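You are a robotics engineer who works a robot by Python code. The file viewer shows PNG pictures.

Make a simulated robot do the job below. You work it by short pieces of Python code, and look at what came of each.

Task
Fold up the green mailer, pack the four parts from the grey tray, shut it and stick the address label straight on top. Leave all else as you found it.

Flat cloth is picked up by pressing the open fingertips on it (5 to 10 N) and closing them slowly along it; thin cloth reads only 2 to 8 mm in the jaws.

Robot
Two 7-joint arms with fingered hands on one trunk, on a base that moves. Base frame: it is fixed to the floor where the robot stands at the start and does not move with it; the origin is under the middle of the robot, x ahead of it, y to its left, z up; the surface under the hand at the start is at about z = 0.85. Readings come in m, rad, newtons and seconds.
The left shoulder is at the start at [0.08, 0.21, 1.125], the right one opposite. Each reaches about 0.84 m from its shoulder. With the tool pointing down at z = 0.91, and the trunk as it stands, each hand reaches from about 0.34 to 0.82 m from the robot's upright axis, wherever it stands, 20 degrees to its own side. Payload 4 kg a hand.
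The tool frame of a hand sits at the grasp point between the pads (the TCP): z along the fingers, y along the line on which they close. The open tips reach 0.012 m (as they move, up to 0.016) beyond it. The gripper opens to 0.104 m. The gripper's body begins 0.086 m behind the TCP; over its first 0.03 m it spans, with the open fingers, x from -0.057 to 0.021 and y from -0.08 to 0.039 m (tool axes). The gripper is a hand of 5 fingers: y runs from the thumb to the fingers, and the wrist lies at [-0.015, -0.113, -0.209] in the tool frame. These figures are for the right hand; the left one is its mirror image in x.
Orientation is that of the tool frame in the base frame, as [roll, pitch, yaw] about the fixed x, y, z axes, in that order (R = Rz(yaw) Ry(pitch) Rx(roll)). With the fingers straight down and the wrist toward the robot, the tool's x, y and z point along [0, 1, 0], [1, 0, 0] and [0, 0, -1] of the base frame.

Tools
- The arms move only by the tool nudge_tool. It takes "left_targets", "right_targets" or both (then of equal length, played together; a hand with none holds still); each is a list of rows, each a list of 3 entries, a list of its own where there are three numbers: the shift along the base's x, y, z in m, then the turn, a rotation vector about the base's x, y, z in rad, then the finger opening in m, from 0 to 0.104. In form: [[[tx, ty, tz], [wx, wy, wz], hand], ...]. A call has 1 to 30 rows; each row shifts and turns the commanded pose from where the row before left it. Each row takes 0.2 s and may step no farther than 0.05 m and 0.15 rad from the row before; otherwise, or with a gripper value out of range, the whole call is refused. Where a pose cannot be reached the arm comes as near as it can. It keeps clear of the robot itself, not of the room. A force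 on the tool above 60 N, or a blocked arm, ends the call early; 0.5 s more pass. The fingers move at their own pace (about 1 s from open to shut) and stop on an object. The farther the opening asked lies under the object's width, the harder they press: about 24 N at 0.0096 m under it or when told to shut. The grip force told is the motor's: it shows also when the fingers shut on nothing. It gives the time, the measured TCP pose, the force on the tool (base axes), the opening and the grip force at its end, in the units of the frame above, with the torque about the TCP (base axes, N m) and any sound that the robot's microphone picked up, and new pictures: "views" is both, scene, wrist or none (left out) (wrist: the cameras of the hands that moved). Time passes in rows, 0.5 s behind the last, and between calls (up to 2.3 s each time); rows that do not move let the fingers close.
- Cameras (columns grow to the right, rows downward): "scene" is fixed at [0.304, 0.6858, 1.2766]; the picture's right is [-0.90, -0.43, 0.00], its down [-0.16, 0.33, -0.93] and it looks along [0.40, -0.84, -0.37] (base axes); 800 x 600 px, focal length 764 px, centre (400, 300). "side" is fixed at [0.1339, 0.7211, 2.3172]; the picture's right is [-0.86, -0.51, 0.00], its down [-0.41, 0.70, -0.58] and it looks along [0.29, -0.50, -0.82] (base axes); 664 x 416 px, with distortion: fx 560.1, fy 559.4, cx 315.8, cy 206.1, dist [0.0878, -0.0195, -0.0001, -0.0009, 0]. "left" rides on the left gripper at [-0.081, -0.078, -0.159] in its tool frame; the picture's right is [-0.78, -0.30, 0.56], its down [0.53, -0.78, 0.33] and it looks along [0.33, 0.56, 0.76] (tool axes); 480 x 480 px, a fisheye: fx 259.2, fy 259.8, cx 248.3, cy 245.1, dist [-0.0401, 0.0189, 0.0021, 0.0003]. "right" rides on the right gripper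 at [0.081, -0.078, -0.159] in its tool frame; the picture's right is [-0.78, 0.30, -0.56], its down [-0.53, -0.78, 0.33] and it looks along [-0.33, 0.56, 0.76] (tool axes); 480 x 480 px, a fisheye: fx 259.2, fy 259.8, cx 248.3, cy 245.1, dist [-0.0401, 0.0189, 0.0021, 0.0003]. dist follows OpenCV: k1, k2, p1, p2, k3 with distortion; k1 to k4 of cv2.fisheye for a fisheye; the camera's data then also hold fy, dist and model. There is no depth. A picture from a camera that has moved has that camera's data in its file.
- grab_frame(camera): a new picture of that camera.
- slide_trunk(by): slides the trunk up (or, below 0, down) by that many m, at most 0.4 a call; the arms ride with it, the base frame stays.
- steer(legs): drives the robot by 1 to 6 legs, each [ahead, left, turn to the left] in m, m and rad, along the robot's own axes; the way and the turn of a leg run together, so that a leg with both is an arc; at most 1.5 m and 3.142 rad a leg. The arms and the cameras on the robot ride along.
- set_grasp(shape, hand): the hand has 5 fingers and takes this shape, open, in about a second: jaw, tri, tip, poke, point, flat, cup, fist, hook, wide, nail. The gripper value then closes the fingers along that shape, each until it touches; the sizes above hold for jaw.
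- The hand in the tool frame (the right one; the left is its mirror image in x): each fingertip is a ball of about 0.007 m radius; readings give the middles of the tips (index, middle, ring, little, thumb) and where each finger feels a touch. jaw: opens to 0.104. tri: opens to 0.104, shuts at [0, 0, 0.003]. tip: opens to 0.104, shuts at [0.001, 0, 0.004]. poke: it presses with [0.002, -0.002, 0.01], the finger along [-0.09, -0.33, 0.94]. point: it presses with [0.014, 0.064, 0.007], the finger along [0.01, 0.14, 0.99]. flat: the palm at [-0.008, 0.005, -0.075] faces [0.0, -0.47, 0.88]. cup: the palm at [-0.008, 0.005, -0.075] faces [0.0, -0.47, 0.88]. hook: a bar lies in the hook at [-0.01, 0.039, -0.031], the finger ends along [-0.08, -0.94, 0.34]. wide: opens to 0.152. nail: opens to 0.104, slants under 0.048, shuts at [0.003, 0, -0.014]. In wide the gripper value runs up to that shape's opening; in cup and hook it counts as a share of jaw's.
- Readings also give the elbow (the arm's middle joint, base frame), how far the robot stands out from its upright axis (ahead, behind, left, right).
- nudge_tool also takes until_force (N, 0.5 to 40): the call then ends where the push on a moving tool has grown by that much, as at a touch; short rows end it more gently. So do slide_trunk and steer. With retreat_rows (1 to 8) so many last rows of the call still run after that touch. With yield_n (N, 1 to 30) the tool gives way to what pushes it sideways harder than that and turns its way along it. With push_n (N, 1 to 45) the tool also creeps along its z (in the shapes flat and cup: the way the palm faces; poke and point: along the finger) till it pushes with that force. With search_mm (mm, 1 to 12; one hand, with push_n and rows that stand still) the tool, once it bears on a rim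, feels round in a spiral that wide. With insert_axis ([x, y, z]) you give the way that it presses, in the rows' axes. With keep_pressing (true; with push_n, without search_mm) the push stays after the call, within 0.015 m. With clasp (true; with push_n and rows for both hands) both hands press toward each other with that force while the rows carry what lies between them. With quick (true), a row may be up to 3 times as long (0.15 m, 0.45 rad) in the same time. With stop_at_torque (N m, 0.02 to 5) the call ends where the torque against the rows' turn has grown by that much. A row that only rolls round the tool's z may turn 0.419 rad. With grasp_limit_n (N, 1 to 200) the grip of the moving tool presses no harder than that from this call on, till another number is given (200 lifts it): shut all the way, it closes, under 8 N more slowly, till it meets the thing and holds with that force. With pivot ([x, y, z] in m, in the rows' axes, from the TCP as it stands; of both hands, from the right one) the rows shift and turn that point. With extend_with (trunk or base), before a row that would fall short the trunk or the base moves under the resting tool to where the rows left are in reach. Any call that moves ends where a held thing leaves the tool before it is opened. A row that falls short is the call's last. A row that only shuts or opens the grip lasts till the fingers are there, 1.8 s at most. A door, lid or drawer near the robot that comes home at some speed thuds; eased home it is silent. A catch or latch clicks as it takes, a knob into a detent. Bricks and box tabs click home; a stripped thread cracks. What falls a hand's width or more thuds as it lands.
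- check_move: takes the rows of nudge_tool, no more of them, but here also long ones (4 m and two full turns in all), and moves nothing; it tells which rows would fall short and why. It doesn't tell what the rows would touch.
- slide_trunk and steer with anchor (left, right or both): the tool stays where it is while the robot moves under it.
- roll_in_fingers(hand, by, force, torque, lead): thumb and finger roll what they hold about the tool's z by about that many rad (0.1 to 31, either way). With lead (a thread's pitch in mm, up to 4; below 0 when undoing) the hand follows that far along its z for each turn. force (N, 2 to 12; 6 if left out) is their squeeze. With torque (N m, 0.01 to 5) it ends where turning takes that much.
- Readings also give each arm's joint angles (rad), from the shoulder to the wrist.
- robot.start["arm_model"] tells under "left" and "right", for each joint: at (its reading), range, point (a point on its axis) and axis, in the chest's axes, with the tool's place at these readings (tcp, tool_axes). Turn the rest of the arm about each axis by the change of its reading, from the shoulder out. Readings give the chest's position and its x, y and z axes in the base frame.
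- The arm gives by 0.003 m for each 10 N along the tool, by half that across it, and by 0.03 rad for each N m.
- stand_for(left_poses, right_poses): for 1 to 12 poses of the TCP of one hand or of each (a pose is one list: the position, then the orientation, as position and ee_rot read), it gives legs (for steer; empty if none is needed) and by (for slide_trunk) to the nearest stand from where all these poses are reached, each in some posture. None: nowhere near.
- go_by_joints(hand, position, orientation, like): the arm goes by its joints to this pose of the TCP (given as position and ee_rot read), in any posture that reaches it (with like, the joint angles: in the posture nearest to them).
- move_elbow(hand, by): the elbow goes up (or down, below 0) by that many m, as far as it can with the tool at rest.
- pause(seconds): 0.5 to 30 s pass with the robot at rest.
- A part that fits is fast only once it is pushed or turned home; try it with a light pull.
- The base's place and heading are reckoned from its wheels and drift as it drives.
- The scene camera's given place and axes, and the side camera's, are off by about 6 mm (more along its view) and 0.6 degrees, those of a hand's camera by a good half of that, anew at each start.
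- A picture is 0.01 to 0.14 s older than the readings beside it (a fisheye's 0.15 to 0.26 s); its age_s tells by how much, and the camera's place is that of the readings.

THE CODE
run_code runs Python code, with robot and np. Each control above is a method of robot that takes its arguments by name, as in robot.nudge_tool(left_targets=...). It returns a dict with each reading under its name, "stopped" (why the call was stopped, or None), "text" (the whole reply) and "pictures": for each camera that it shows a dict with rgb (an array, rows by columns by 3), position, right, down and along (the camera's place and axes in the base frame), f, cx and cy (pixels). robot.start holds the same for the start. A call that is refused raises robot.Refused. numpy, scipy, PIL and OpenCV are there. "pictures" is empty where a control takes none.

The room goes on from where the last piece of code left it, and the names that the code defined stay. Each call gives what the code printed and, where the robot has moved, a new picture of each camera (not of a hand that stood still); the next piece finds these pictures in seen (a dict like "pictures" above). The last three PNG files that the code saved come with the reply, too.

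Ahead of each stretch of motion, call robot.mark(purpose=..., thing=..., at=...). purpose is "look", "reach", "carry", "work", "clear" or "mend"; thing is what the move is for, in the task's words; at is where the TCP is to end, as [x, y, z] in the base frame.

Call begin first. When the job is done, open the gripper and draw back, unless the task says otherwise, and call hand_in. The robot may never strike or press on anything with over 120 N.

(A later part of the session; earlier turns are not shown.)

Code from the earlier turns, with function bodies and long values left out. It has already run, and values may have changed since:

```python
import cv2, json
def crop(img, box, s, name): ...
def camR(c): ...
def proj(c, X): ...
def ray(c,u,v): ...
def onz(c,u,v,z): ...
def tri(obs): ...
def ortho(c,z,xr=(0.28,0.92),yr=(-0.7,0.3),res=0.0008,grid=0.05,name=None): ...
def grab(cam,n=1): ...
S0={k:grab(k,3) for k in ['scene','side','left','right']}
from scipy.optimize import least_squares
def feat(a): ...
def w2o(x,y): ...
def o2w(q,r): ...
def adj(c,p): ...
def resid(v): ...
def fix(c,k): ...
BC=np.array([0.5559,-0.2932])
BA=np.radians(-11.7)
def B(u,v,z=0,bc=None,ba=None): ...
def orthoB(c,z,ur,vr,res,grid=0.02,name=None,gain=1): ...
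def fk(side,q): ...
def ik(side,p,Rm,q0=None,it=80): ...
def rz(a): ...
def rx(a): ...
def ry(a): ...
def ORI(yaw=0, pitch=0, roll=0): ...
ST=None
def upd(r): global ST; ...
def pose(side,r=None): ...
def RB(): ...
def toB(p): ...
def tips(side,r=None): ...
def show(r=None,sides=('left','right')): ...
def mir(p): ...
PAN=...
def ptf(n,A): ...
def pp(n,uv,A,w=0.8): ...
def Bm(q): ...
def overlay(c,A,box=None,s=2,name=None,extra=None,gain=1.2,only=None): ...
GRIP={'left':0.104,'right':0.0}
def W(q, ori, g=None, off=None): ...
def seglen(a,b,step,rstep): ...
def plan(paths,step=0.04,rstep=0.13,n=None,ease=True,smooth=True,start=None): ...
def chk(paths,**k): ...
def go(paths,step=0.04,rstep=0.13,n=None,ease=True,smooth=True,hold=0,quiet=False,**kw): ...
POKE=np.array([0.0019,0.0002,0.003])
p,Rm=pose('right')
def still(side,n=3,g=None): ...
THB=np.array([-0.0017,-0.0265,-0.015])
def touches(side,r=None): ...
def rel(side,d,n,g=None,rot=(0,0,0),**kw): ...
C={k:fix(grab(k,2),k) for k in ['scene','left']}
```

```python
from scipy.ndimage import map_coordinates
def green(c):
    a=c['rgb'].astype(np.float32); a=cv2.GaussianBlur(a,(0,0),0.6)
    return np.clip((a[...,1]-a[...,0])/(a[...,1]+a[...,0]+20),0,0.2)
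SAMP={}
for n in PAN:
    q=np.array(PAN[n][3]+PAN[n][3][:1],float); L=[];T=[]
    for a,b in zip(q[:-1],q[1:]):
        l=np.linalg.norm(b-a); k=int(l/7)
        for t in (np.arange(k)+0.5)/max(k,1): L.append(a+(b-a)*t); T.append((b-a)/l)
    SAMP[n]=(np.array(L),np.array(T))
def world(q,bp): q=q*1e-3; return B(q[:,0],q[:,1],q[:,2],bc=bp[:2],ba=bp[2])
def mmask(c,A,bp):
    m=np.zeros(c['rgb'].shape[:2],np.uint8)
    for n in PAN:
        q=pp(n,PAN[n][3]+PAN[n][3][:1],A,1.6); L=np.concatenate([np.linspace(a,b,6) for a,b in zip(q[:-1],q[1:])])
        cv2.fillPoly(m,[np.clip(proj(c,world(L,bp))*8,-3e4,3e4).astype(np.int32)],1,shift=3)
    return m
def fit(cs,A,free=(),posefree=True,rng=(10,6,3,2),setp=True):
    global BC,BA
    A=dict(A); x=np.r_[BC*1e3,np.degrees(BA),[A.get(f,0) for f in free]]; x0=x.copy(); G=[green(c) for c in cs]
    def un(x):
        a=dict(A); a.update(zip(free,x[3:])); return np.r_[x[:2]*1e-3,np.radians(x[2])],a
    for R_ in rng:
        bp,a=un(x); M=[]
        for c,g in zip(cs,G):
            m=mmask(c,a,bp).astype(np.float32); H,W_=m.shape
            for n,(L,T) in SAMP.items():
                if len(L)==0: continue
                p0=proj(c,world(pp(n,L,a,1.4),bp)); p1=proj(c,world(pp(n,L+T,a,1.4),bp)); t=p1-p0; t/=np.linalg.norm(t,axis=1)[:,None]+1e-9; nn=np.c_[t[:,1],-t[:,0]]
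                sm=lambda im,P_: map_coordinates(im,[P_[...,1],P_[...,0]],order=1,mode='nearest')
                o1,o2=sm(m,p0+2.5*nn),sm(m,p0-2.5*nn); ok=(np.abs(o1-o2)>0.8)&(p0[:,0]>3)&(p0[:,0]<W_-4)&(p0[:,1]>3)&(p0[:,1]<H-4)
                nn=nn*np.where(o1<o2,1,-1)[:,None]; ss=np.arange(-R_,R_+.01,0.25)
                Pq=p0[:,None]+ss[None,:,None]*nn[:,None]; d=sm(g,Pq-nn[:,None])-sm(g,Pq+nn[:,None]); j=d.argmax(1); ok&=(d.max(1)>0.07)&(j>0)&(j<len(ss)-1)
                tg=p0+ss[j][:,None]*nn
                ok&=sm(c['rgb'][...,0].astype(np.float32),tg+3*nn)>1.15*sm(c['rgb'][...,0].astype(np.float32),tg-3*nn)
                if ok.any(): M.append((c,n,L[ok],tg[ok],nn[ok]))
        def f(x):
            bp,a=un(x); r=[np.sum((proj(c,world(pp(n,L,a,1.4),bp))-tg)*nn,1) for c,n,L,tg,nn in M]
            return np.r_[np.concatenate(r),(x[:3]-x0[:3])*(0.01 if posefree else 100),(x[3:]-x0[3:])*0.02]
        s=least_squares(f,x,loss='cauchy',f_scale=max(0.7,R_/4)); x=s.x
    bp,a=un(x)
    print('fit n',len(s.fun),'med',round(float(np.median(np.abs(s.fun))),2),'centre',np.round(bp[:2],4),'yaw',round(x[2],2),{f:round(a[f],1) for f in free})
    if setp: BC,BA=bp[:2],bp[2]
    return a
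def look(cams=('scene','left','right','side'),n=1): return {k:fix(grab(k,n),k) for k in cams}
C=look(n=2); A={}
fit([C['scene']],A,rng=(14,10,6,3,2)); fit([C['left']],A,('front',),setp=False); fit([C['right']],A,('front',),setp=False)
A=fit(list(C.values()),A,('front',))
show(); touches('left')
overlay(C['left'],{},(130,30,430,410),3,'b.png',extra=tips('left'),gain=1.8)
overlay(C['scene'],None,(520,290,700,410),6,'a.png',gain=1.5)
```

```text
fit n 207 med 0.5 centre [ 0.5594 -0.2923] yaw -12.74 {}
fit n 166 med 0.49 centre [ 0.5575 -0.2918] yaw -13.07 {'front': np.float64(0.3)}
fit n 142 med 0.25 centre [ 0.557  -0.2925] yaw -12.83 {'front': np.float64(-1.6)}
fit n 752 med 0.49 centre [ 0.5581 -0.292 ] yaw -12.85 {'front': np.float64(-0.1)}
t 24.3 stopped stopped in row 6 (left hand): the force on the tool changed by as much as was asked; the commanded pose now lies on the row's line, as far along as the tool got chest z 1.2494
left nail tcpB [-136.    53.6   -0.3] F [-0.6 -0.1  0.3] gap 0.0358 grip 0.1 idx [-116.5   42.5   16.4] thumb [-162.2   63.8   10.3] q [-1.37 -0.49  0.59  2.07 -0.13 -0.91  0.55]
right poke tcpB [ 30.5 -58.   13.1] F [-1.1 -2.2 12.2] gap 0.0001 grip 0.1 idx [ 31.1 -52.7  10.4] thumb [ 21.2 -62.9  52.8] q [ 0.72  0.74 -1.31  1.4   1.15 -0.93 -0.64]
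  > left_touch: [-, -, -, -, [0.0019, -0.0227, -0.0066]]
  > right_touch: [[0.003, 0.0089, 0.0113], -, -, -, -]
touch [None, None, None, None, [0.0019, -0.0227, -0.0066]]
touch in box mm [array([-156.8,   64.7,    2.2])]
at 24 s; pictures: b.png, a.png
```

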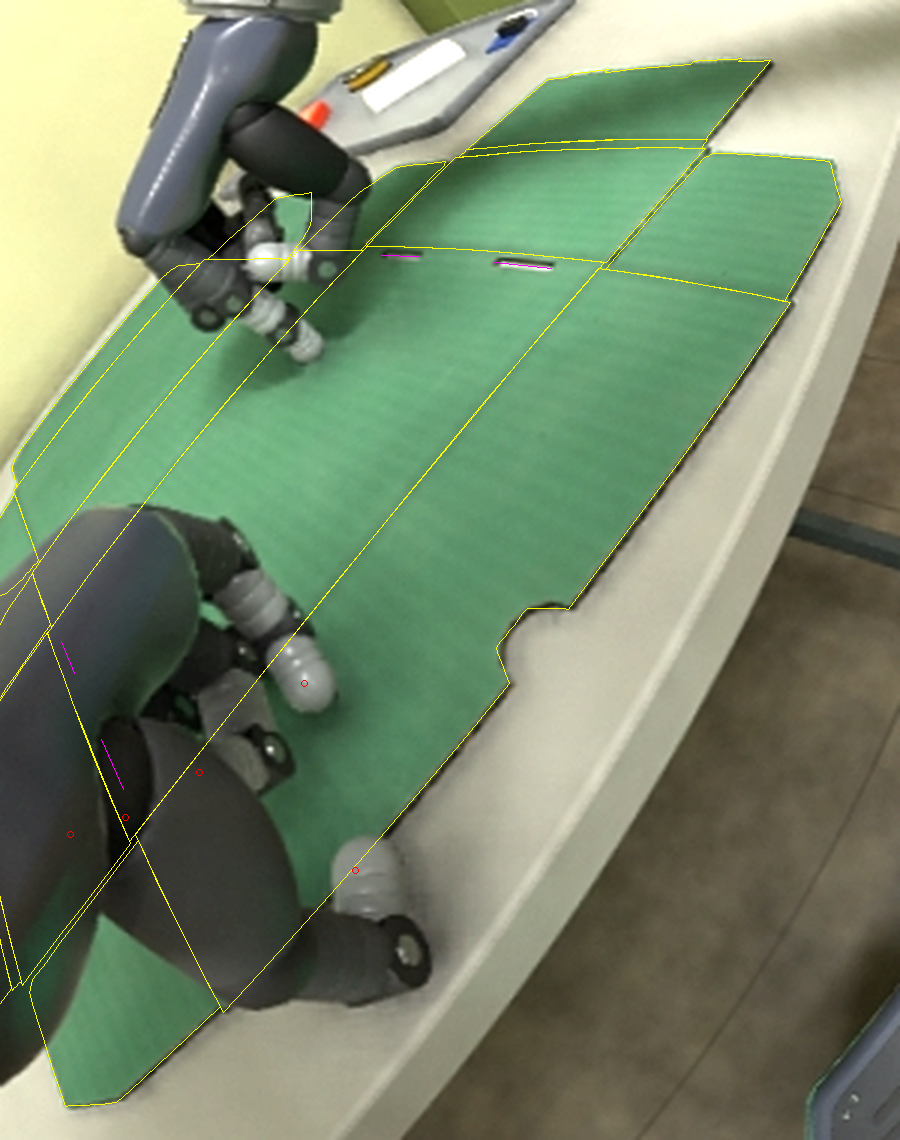

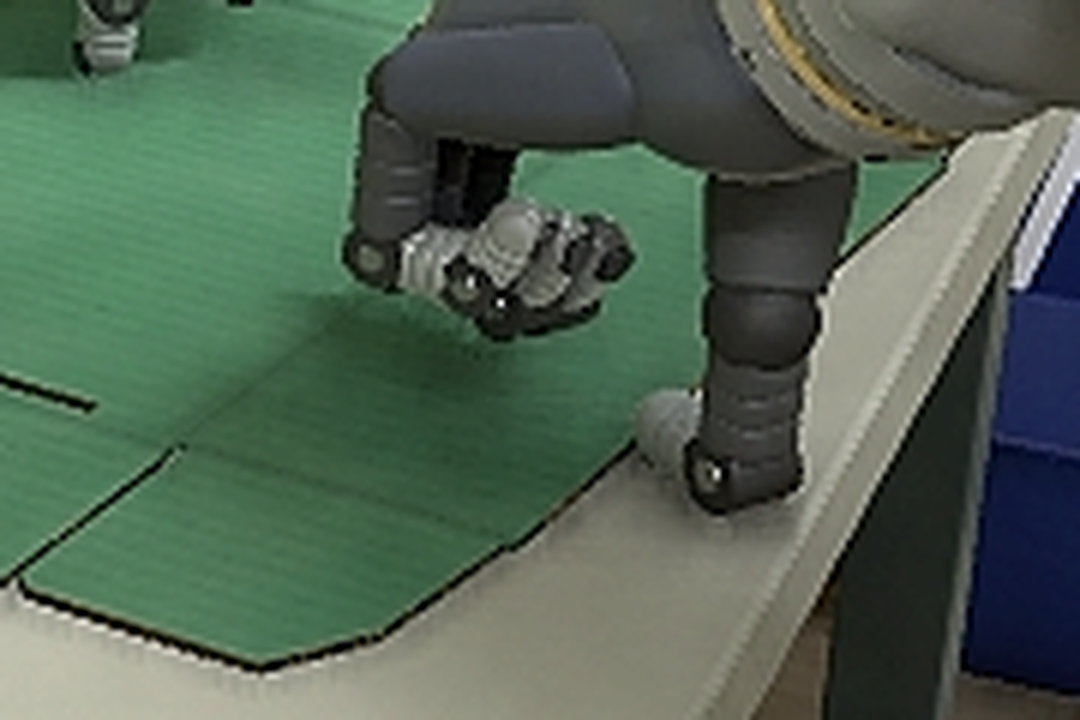

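```python
def rows_path(side,pts,g=None,**kw):
    # pts: cumulative offsets in box mm
    pts=np.r_[[[0,0,0]],np.array(pts,float)]; g=GRIP[side] if g is None else g
    r=upd(robot.nudge_tool(**{side+'_targets':[[list(map(float,RB()@d*1e-3)),[0,0,0],g] for d in np.diff(pts,axis=0)]},**kw)); GRIP[side]=g
    show(r,[side]); touches(side); return r
rows_path('left',[(0,0,-1.3),(1,0,-1.5),(2,0,-1.5),(2.6,0,-0.5),(3.0,0,1),(3.4,0,3),(3.9,0,5.5),(4.5,0,8),(5.2,0,11)])
C=look(('scene','left'))
overlay(C['scene'],None,(520,290,700,410),5,'a.png',gain=1.5)
```

```text
t 26.6 stopped None chest z 1.2501
left nail tcpB [-129.    54.5    9.3] F [-0.2  0.4 -0.2] gap 0.0357 grip 0.1 idx [-109.5   43.4   26.1] thumb [-154.    64.6   20.6] q [-1.37 -0.48  0.63  2.09 -0.09 -0.94  0.5 ]
  > right_touch: [[0.0041, 0.0077, 0.012], -, -, -, -]
touch None
touch in box mm []
at 27 s; pictures: scene, left, side, a.png
```

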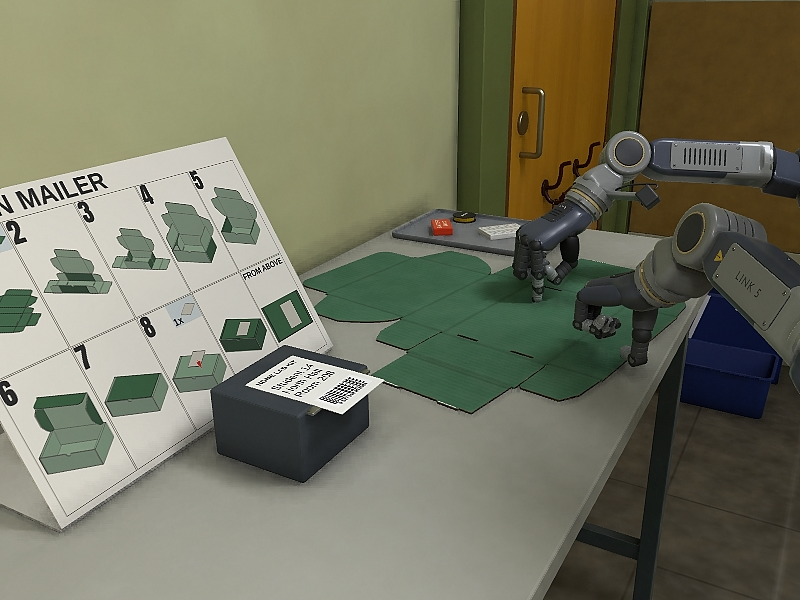

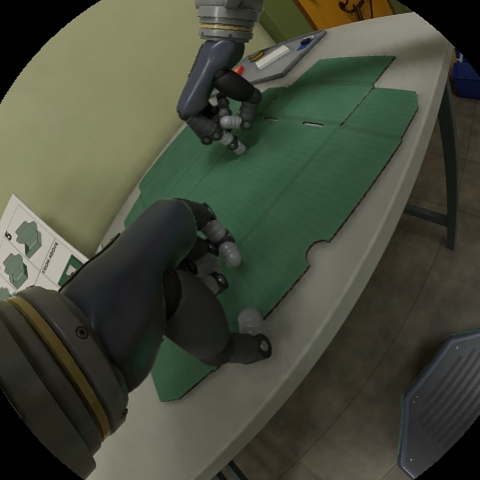

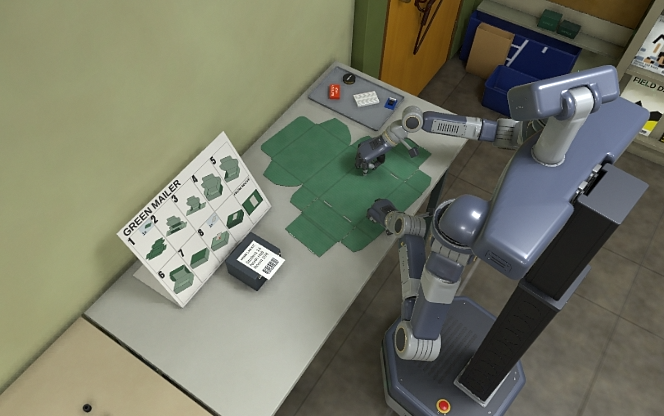

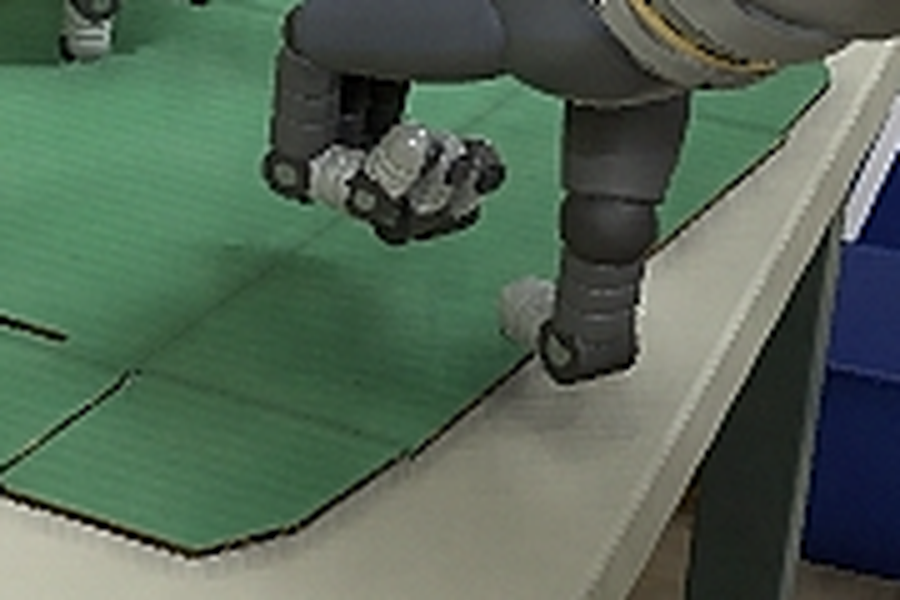

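```python
C=look(n=2); A=fit(list(C.values()),{},('front',),rng=(10,6,3,2))
ortho(C['left'],0.85,(0.33,0.47),(-0.55,-0.1),0.0004,grid=0.01*2,name='a.png')
ortho(fix(S0['scene'],'scene'),0.85,(0.33,0.47),(-0.65,0.25),0.0007,grid=0.05,name='b.png')
crop(C['left']['rgb'],(240,220,380,400),5,'c.png')
```

```text
fit n 729 med 0.5 centre [ 0.5597 -0.2914] yaw -13.53 {'front': np.float64(-0.3)}
at 27 s; pictures: a.png, b.png, c.png
```

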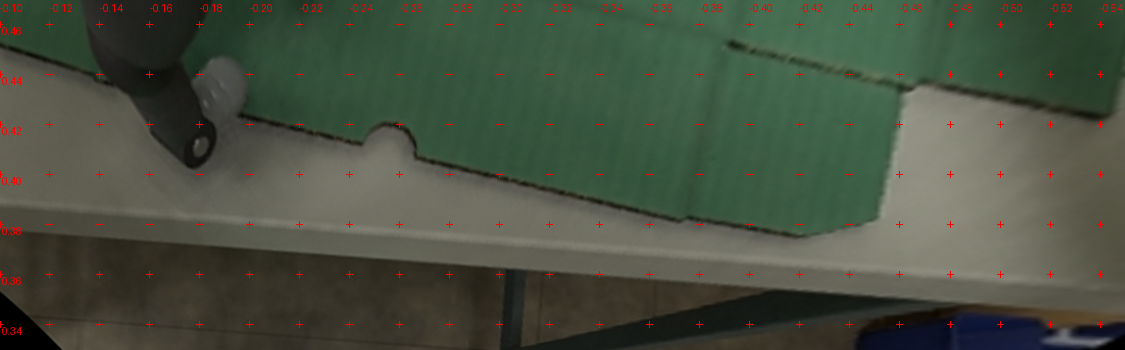

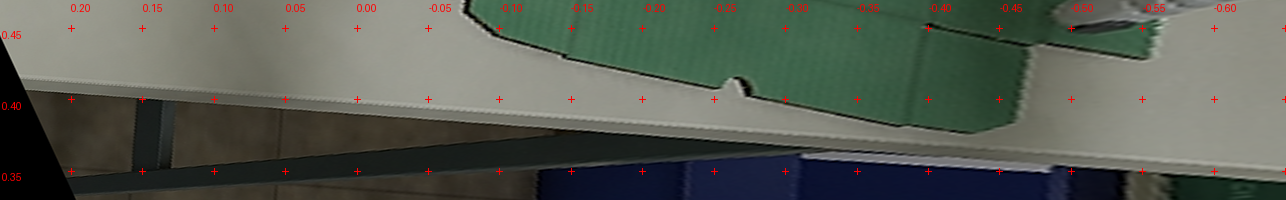

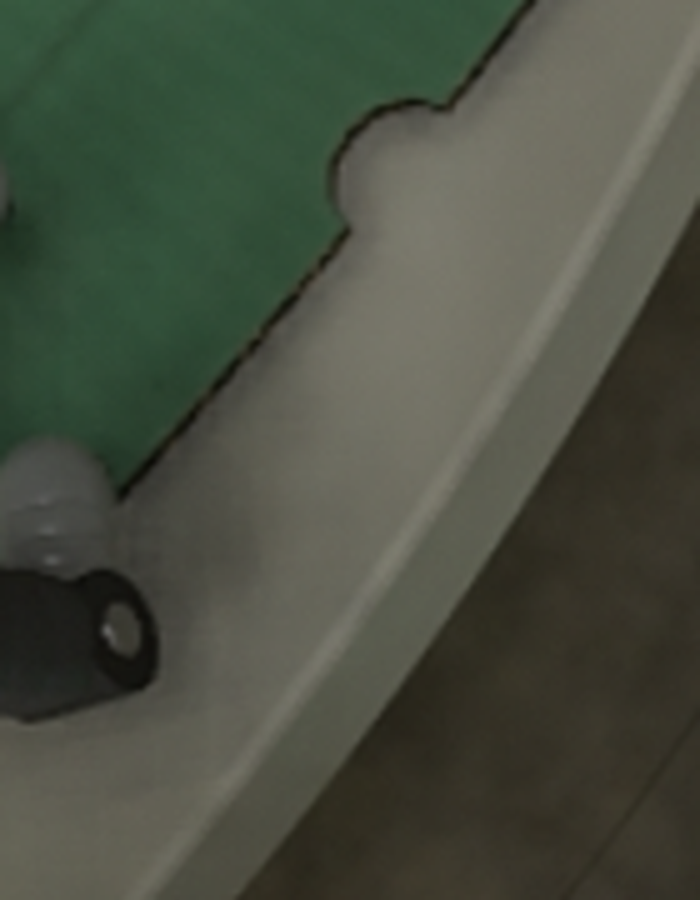

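```python
IDXL=np.array([-0.0006,0.0577,0.0021]); THO=np.array([0,-0.0601,0.0015])
robot.mark(purpose='reach',thing='green mailer floor',at=list(Bm((-10,110,15))))
pa={'left':[W((-100,70,50),(-35,3,0),0.06),W((15,72,32),(-50,-10,0),0.104,IDXL),W((20,70,17),(-50,-10,0),0.104,IDXL)]}
go(pa,step=0.03)
rel('left',(0,0,-14),4,until_force=3)
```

```text
t 29.1 stopped None chest z 1.2508
left nail tcpB [-18.9 112.2  28.8] F [-0.5 -0.3  0.2] gap 0.0934 grip 0.0 idx [18.5 67.9 16.2] thumb [-56.4 157.3  37.6] q [-0.8   0.62  1.06  1.58 -0.11 -1.7  -1.16]
  > right_touch: [[0.0034, 0.0086, 0.0114], -, -, -, -]
t 30.6 stopped stopped in row 4 (left hand): the force on the tool changed by as much as was asked; the commanded pose now lies on the row's line, as far along as the tool got chest z 1.2507
left nail tcpB [-18.  112.3  21.2] F [0.7 0.1 0.6] gap 0.0934 grip 0.1 idx [19.6 68.   8.8] thumb [-55.7 157.3  29.8] q [-0.8   0.6   1.06  1.57 -0.09 -1.68 -1.16]
  > left_touch: [[0.0003, 0.0597, 0.0083], -, -, -, -]
  > right_touch: [[0.0045, 0.0075, 0.0111], -, -, -, -]
touch [[0.0003, 0.0597, 0.0083], None, None, None, None]
touch in box mm [array([19. , 68.4,  2.8])]
at 31 s; pictures: scene, left, side
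```

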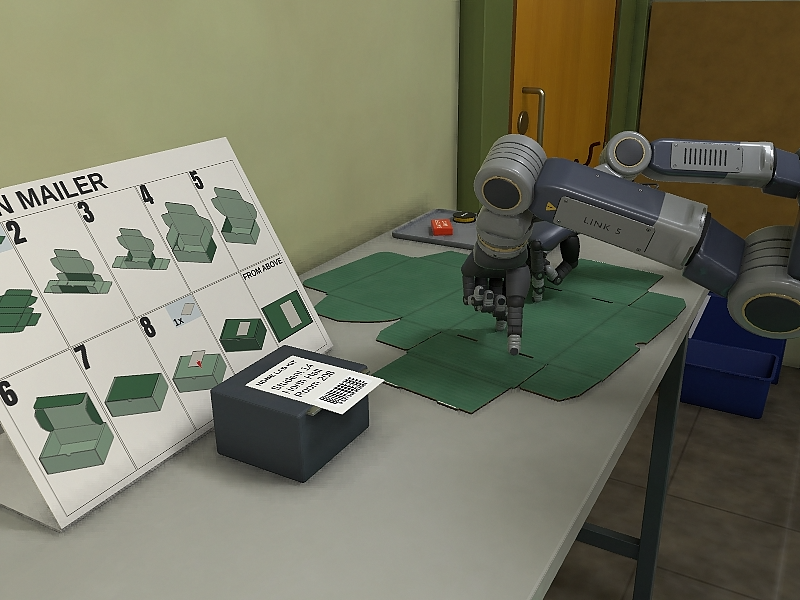

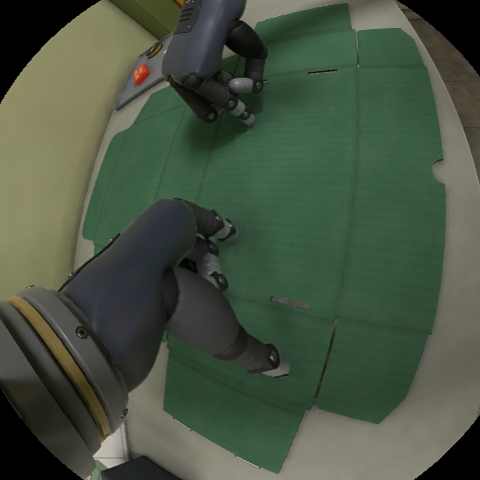

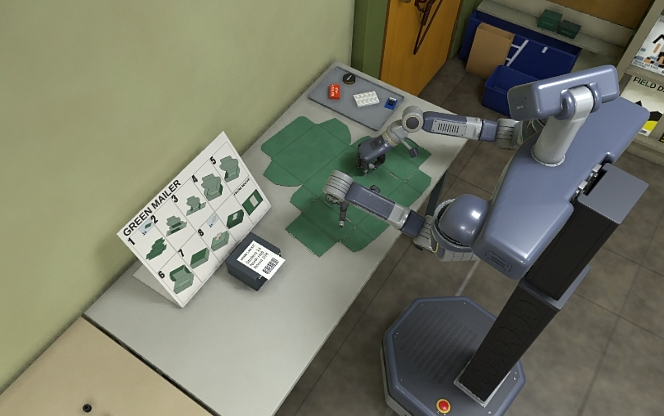

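```python
def xedge(y): return 0.3875+0.0667*(y+0.10)
def dragrows(BC2,BA2,sides,n=10,pre=3):
    out={}
    wv=np.minimum(1,np.minimum(np.arange(n)+1,n-np.arange(n))/2.5); tau=np.r_[0,np.cumsum(wv)]/wv.sum()
    for s in sides:
        q=toB(pose(s)[0]); Pp=np.array([B(q[0],q[1],q[2],bc=BC+(BC2-BC)*t,ba=BA+(BA2-BA)*t) for t in tau])
        out[s+'_targets']=[[[0,0,0],[0,0,0],GRIP[s]]]*pre+[[list(map(float,d)),[0,0,float((BA2-BA)*dt)],GRIP[s]] for d,dt in zip(np.diff(Pp,axis=0),np.diff(tau))]
    return out
BC2=np.array([xedge(-0.27)+0.040,-0.27]); BA2=np.radians(-3.8)
rows=dragrows(BC2,BA2,['left','right'],n=11)
print(robot.check_move(**rows)['text'][:200])
robot.mark(purpose='work',thing='green mailer (slide to the table edge)',at=list(B(0.03,-0.055,0.012,bc=BC2,ba=BA2)))
upd(robot.nudge_tool(**rows,push_n=7))
BC,BA=BC2,BA2
C=look(); A=fit(list(C.values()),{},('front',),rng=(14,10,6,3,2)); show()
print('floor centre from table edge',BC[0]-xedge(BC[1]))
```

```text
every row is in reach
left fingertips at the last pose, as now bent (base frame): [[0.434, -0.196, 0.858], [0.416, -0.155, 0.918], [0.428, -0.144, 0.926], [0.436, -0.138, 0.932], [0.371, -0.109, 0.881
fit n 44 med 0.48 centre [ 0.4121 -0.2621] yaw -4.99 {'front': np.float64(-4.1)}
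t 36.4 stopped None chest z 1.25
left nail tcpB [-16.1 104.8  23. ] F [0.8 1.5 1.6] gap 0.0913 grip 0.1 idx [15.4 68.6  9.8] thumb [-54.9 148.9  31.4] q [-1.4  -0.36  0.96  2.16  0.39 -1.46 -0.14]
right poke tcpB [ 36.1 -64.8  14.3] F [ 2.5 -0.4  7.4] gap 0.0001 grip 0.1 idx [ 35.4 -60.7  10.5] thumb [ 27.  -69.8  54. ] q [ 1.26  0.51 -1.7   1.82  1.03 -1.11 -0.76]
  > left_touch: [[-0.0032, 0.056, 0.0104], -, -, -, -]
  > right_touch: [[0.0041, 0.0068, 0.0122], -, -, -, -]
floor centre from table edge 0.03545177721258852
at 38 s; pictures: scene, right, left, side
```

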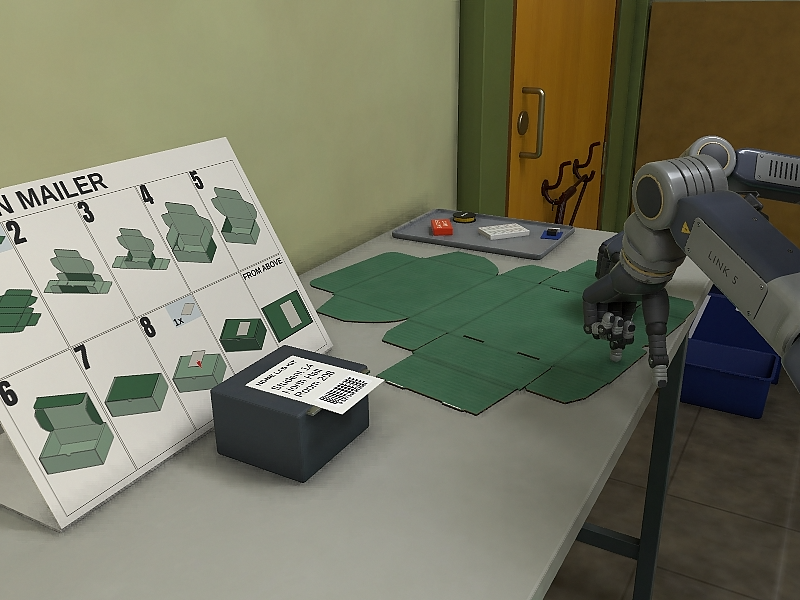

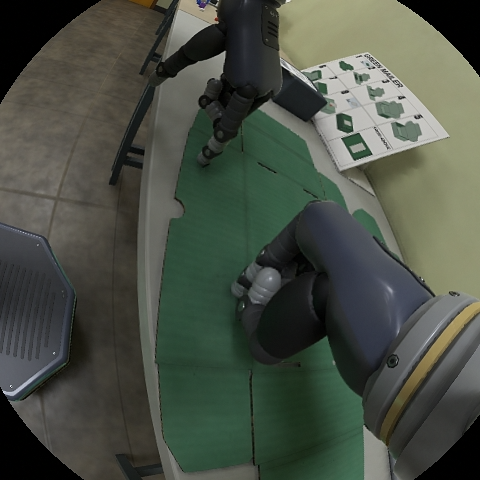

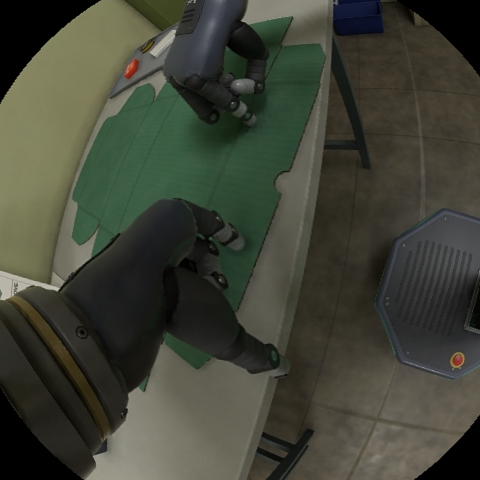

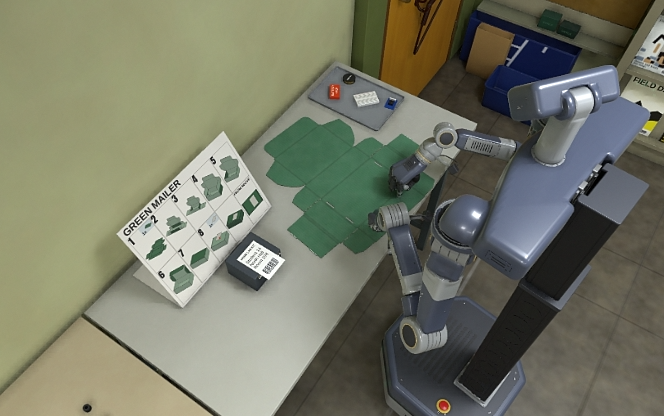

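```python
BC,BA=np.array([0.556,-0.291]),np.radians(-12.5)
fit([C['scene'],C['side']],{},(),rng=(14,10,6,3,2))
A=fit(list(C.values()),{},('front',),rng=(6,3,2)); show()
overlay(C['scene'],A,(290,220,720,430),2.5,'a.png')
pa={'left':[W((-60,90,45),(-35,-10,0),None,IDXL),W((150,155,38),(-20,-10,0),None,IDXL),W((166,156,17),(-20,-10,0),None,IDXL)],
    'right':[W((-50,-75,45),(50,6,0),None,POKE),W((150,-155,38),(20,3,0),None,POKE),W((166,-156,17),(20,3,0),None,POKE)]}
chk(pa)
```

```text
fit n 488 med 0.26 centre [ 0.5511 -0.2915] yaw -14.12 {}
fit n 801 med 0.47 centre [ 0.5494 -0.2902] yaw -14.28 {'front': np.float64(0.9)}
t 36.4 stopped None chest z 1.25
left nail tcpB [-172.8   94.2   23. ] F [0.5 1.6 1.6] gap 0.0913 grip 0.1 idx [-135.8   63.6    9.8] thumb [-218.1  131.5   31.4] q [-1.4  -0.36  0.96  2.16  0.39 -1.46 -0.14]
right poke tcpB [-93.8 -64.8  14.3] F [2.6 0.  7.4] gap 0.0001 grip 0.1 idx [-95.2 -60.9  10.5] thumb [-102.   -71.2   54. ] q [ 1.26  0.51 -1.7   1.82  1.03 -1.11 -0.76]
  > left_touch: [[-0.0032, 0.056, 0.0104], -, -, -, -]
  > right_touch: [[0.0041, 0.0068, 0.0122], -, -, -, -]
11 rows: every row is in reach
left fingertips at the last pose, as now bent (base frame): [[0.74, -0.175, 0.864], [0.712, -0.143, 0.925], [0.719, -0.129, 0.933], [0.725, -0.12, 0.939], [0.654, -0.114, 0.888]]
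right fingertips at the last pose, as now bent (base frame): [[0.674, -0.482, 0.86], [0.665, -0.494, 0.911], [0.663, -0.51, 0.919], [0.664, -0.523, 0.926], [0.665, -0.479, 0.905]]
at 40 s; pictures: scene, side, a.png
```

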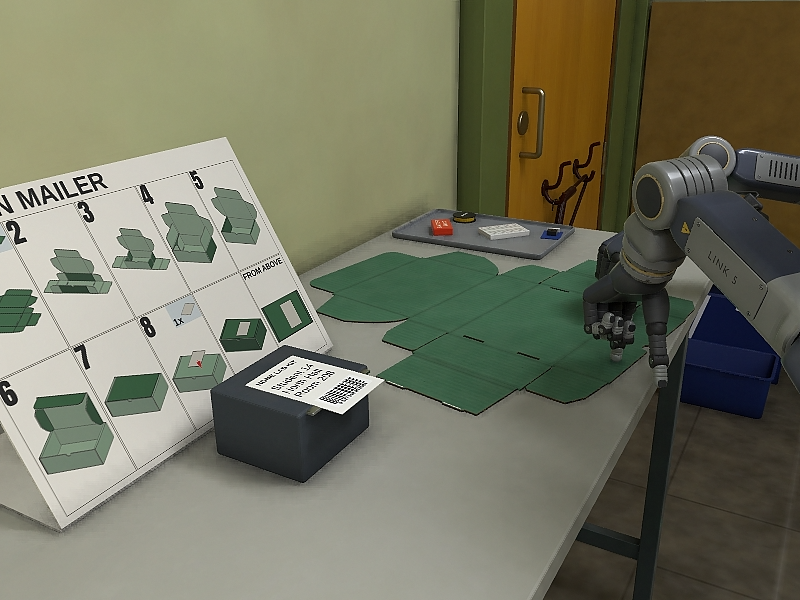

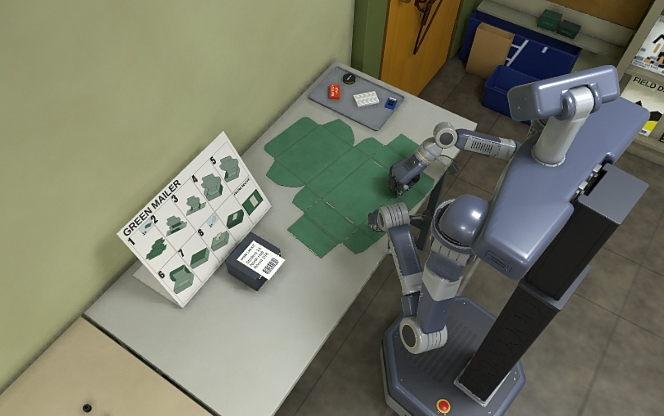

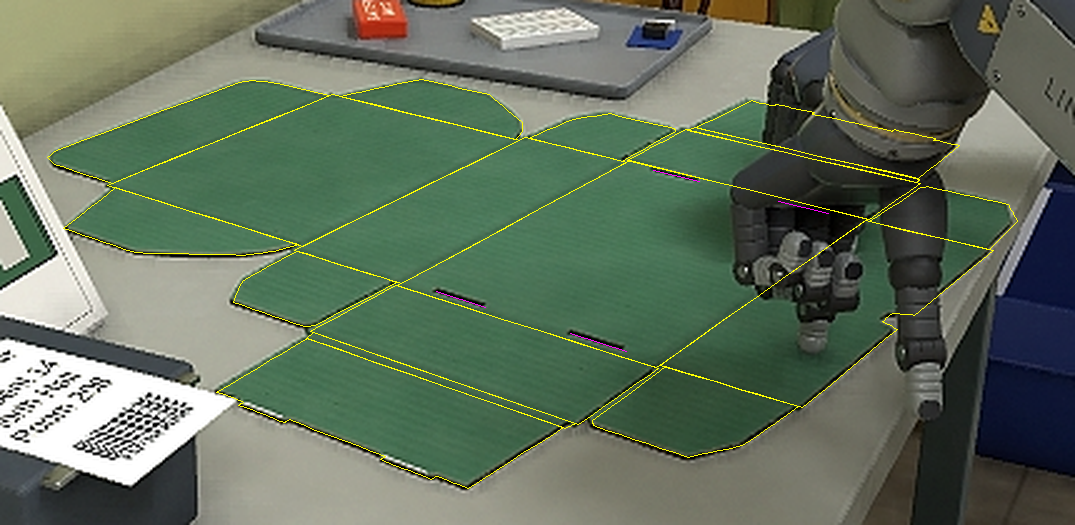

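```python
def up(side,dz,du=0,dv=0): p,Rm=pose(side); return (p+RB()@np.array([du,dv,dz])*1e-3,Rm,None)
pa['left'].insert(0,up('left',14,3)); pa['right'].insert(0,up('right',16,3))
robot.mark(purpose='reach',thing='green mailer (notches behind the back ears)',at=list(Bm((166,-156,9))))
go(pa)
d=[0,0,-0.003]
upd(robot.nudge_tool(left_targets=[[d,[0,0,0],0.104]]*2+[[[0,0,0],[0,0,0],0.104]]*4,right_targets=[[d,[0,0,0],0]]*2+[[[0,0,0],[0,0,0],0]]*4,push_n=2.5)); show(); touches('left'); touches('right')
```

```text
t 44.2 stopped None chest z 1.2503
left nail tcpB [113.5 174.6  25.8] F [ 0.1  0.3 -0.4] gap 0.0989 grip 0.1 idx [167.6 155.1  13.2] thumb [ 58.4 194.7  34.9] q [-0.48  0.87  0.97  1.15 -0.37 -1.37 -0.79]
right poke tcpB [ 164.3 -159.4   14.1] F [ 0.4 -0.3 -0.2] gap 0.0001 grip 0.1 idx [ 164.7 -157.    11.4] thumb [ 158.2 -155.7   54.6] q [ 0.55  0.83 -1.07  1.14  0.65 -0.92  0.09]
t 45.5 stopped None chest z 1.2497
left nail tcpB [111.6 175.2  18.4] F [ 0.3 -0.1  2.6] gap 0.0989 grip 0.0 idx [165.9 156.    5.3] thumb [ 56.5 195.2  27.4] q [-0.48  0.86  0.97  1.14 -0.35 -1.35 -0.79]
right poke tcpB [ 165.8 -158.5   10.5] F [ 0.  -0.2  3.7] gap 0.0001 grip 0.1 idx [ 165.2 -156.7    8.5] thumb [ 159.5 -154.9   50.9] q [ 0.54  0.83 -1.07  1.13  0.65 -0.91  0.08]
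  > left_mean force: [-0.06, -0.22, 1.56]
  > left_touch: [[-0.0002, 0.0616, 0.0075], -, -, -, -]
  > right_mean force: [0.31, 0.55, 4.72]
  > right_touch: [[0.0045, 0.0037, 0.0112], -, -, -, -]
touch [[-0.0002, 0.0616, 0.0075], None, None, None, None]
touch in box mm [array([167.3, 154.8,   0.1])]
touch [[0.0045, 0.0037, 0.0112], None, None, None, None]
touch in box mm [array([ 168.2, -152.8,   -0.5])]
at 46 s; pictures: scene, right, left, side
```

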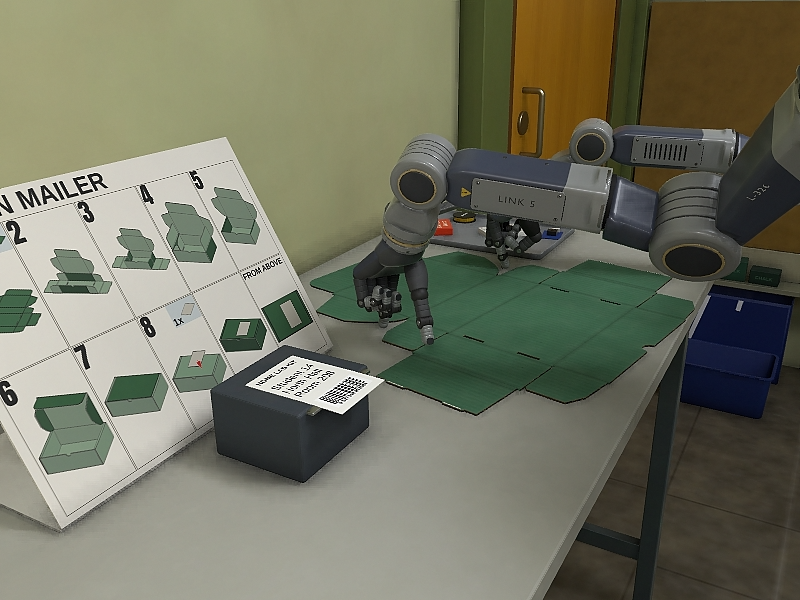

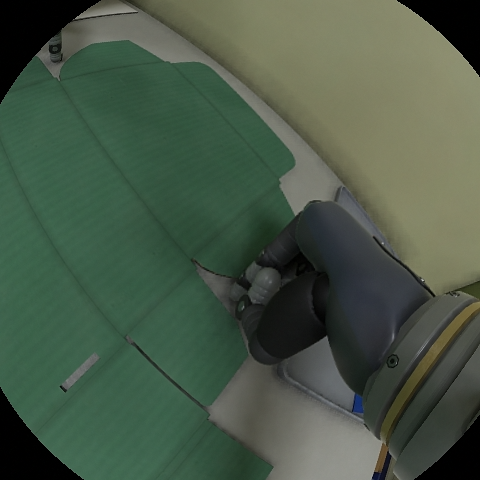

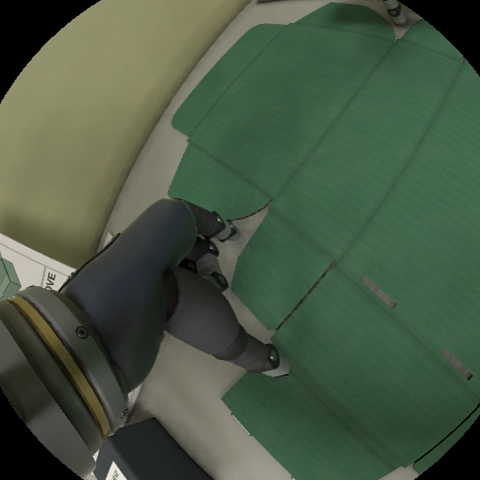

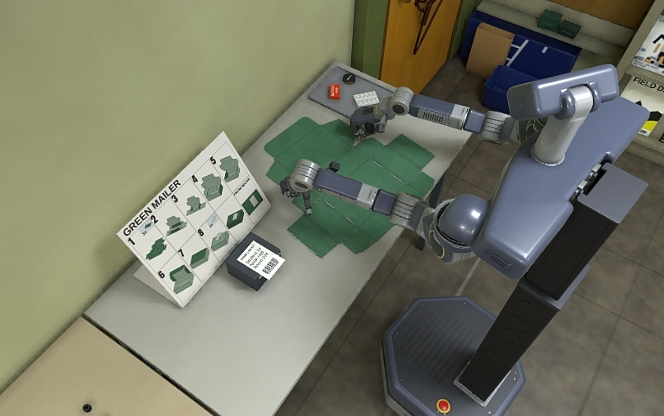

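```python
def dragrows2(BC2,BA2,offs,n=14):
    out={}
    wv=np.minimum(1,np.minimum(np.arange(n)+1,n-np.arange(n))/2.5); tau=np.r_[0,np.cumsum(wv)]/wv.sum()
    for s,o in offs.items():
        q=toB(pose(s)[0]); o=np.array(o)*1e-3
        Pp=[B(*q),B(*(q+o/2))]+[B(q[0]+o[0],q[1]+o[1],q[2],bc=BC+(BC2-BC)*t,ba=BA+(BA2-BA)*t) for t in tau]
        out[s+'_targets']=[[list(map(float,d)),[0,0,float((BA2-BA)*dt)],GRIP[s]] for d,dt in zip(np.diff(Pp,axis=0),np.r_[0,0,np.diff(tau)])]
    return out
BC2=np.array([xedge(-0.268)+0.040,-0.268]); BA2=np.radians(-3.8)
rows=dragrows2(BC2,BA2,{'left':(-10,0,0),'right':(-10,0,0)})
robot.mark(purpose='work',thing='green mailer (slide to the table edge)',at=list(B(0.156,-0.157,0.01,bc=BC2,ba=BA2)))
upd(robot.nudge_tool(**rows,push_n=2))
BC,BA=BC2,BA2
C=look(); A=fit(list(C.values()),{},('front',),rng=(14,10,6,3,2)); show()
print('floor centre from table edge',BC[0]-xedge(BC[1]))
```

```text
fit n 513 med 0.45 centre [ 0.4191 -0.2758] yaw -1.98 {'front': np.float64(2.5)}
t 49.2 stopped None chest z 1.2511
left nail tcpB [105.1 179.9  20.4] F [-0.1  0.3  0.5] gap 0.0971 grip 0.1 idx [156.8 159.2   7.1] thumb [ 50.6 201.6  29.3] q [-1.07  0.27  1.25  1.9  -0.07 -1.56 -0.44]
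right poke tcpB [ 146.7 -153.4   12.7] F [ 0.3 -0.3  2.8] gap 0.0001 grip 0.0 idx [ 149.3 -150.7    9.8] thumb [ 140.6 -149.6   53.2] q [ 0.86  0.54 -1.22  1.6   0.57 -1.08 -0.08]
  > right_touch: [[0.0023, 0.003, 0.0095], -, -, -, -]
floor centre from table edge 0.04330675807255252
at 50 s; pictures: scene, right, left, side
```

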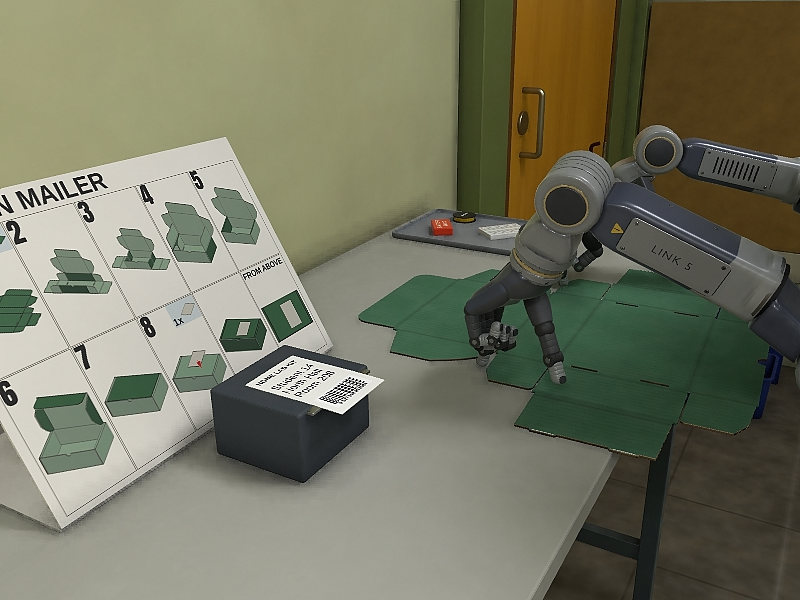

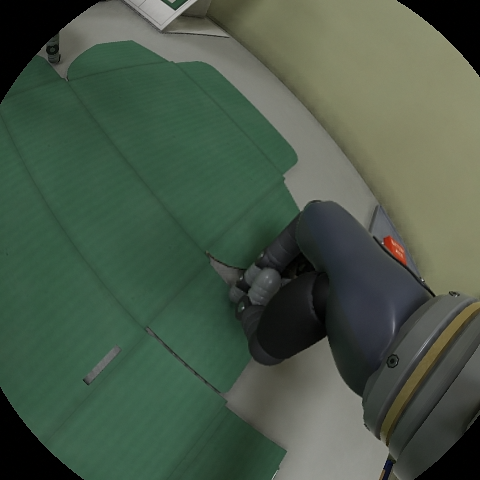

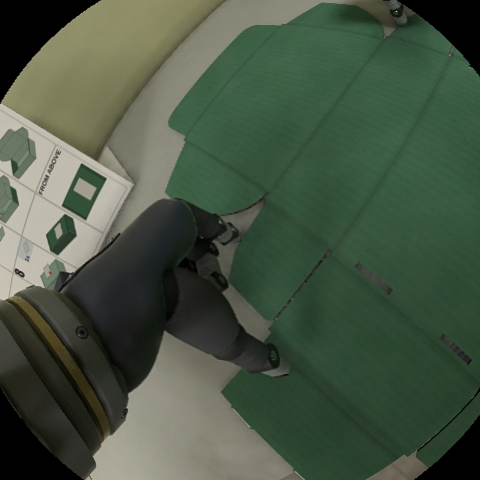

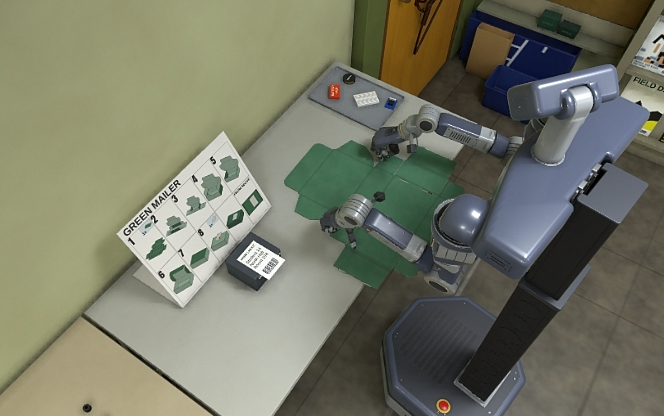

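```python
c=fix(S0['scene'],'scene'); p0,Rm0=pose('left',robot.start)
def onx(c,p0,Rm0,uv,x):
    d=Rm0.T@ray(c,*uv); o=Rm0.T@(np.array(c['position'])-p0); return o+d*(x-o[0])/d[0]
for n,(a,b,x) in {'litMCP':(325,675,.045),'litPIP':(228,840,.05),'litDIP':(168,920,.05),'litTip':(130,985,.043),'ringPIP':(160,835,.035),'idxPIP':(285,835,-0.003),'idxDIP':(220,940,0.0),'thCMC':(690,640,-.005),'thMCP':(725,805,-.003),'thIP':(748,983,.008),'thTip':(790,1085,0),'flange':(815,385,.015),'wrist':(1130,0,.015),'heel':(780,590,.035),'back':(560,420,.02)}.items():
    print(n,np.round(onx(c,p0,Rm0,(480+a/5,60+b/5),x)*1e3))
```

```text
litMCP [ 45.  22. -78.]
litPIP [ 50.  37. -47.]
litDIP [ 50.  48. -30.]
litTip [ 43.  57. -14.]
ringPIP [ 35.  55. -42.]
idxPIP [ -3.  41. -33.]
idxDIP [  0.  52. -11.]
thCMC [ -5. -33. -78.]
thMCP [ -3. -42. -48.]
thIP [  8. -51. -18.]
thTip [  0. -60.   4.]
flange [  15.  -53. -129.]
wrist [  15.  -96. -194.]
heel [ 35. -54. -98.]
back [  20.  -11. -121.]
at 50 s; pictures: none, as the robot has not moved
```

```python
from matplotlib.path import Path as MPath
```

```text
Traceback (most recent call last):
  File "code24", line 2, in <module>
    from matplotlib.path import Path as MPath
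ModuleNotFoundError: No module named 'matplotlib'
at 50 s; pictures: none, as the robot has not moved
```

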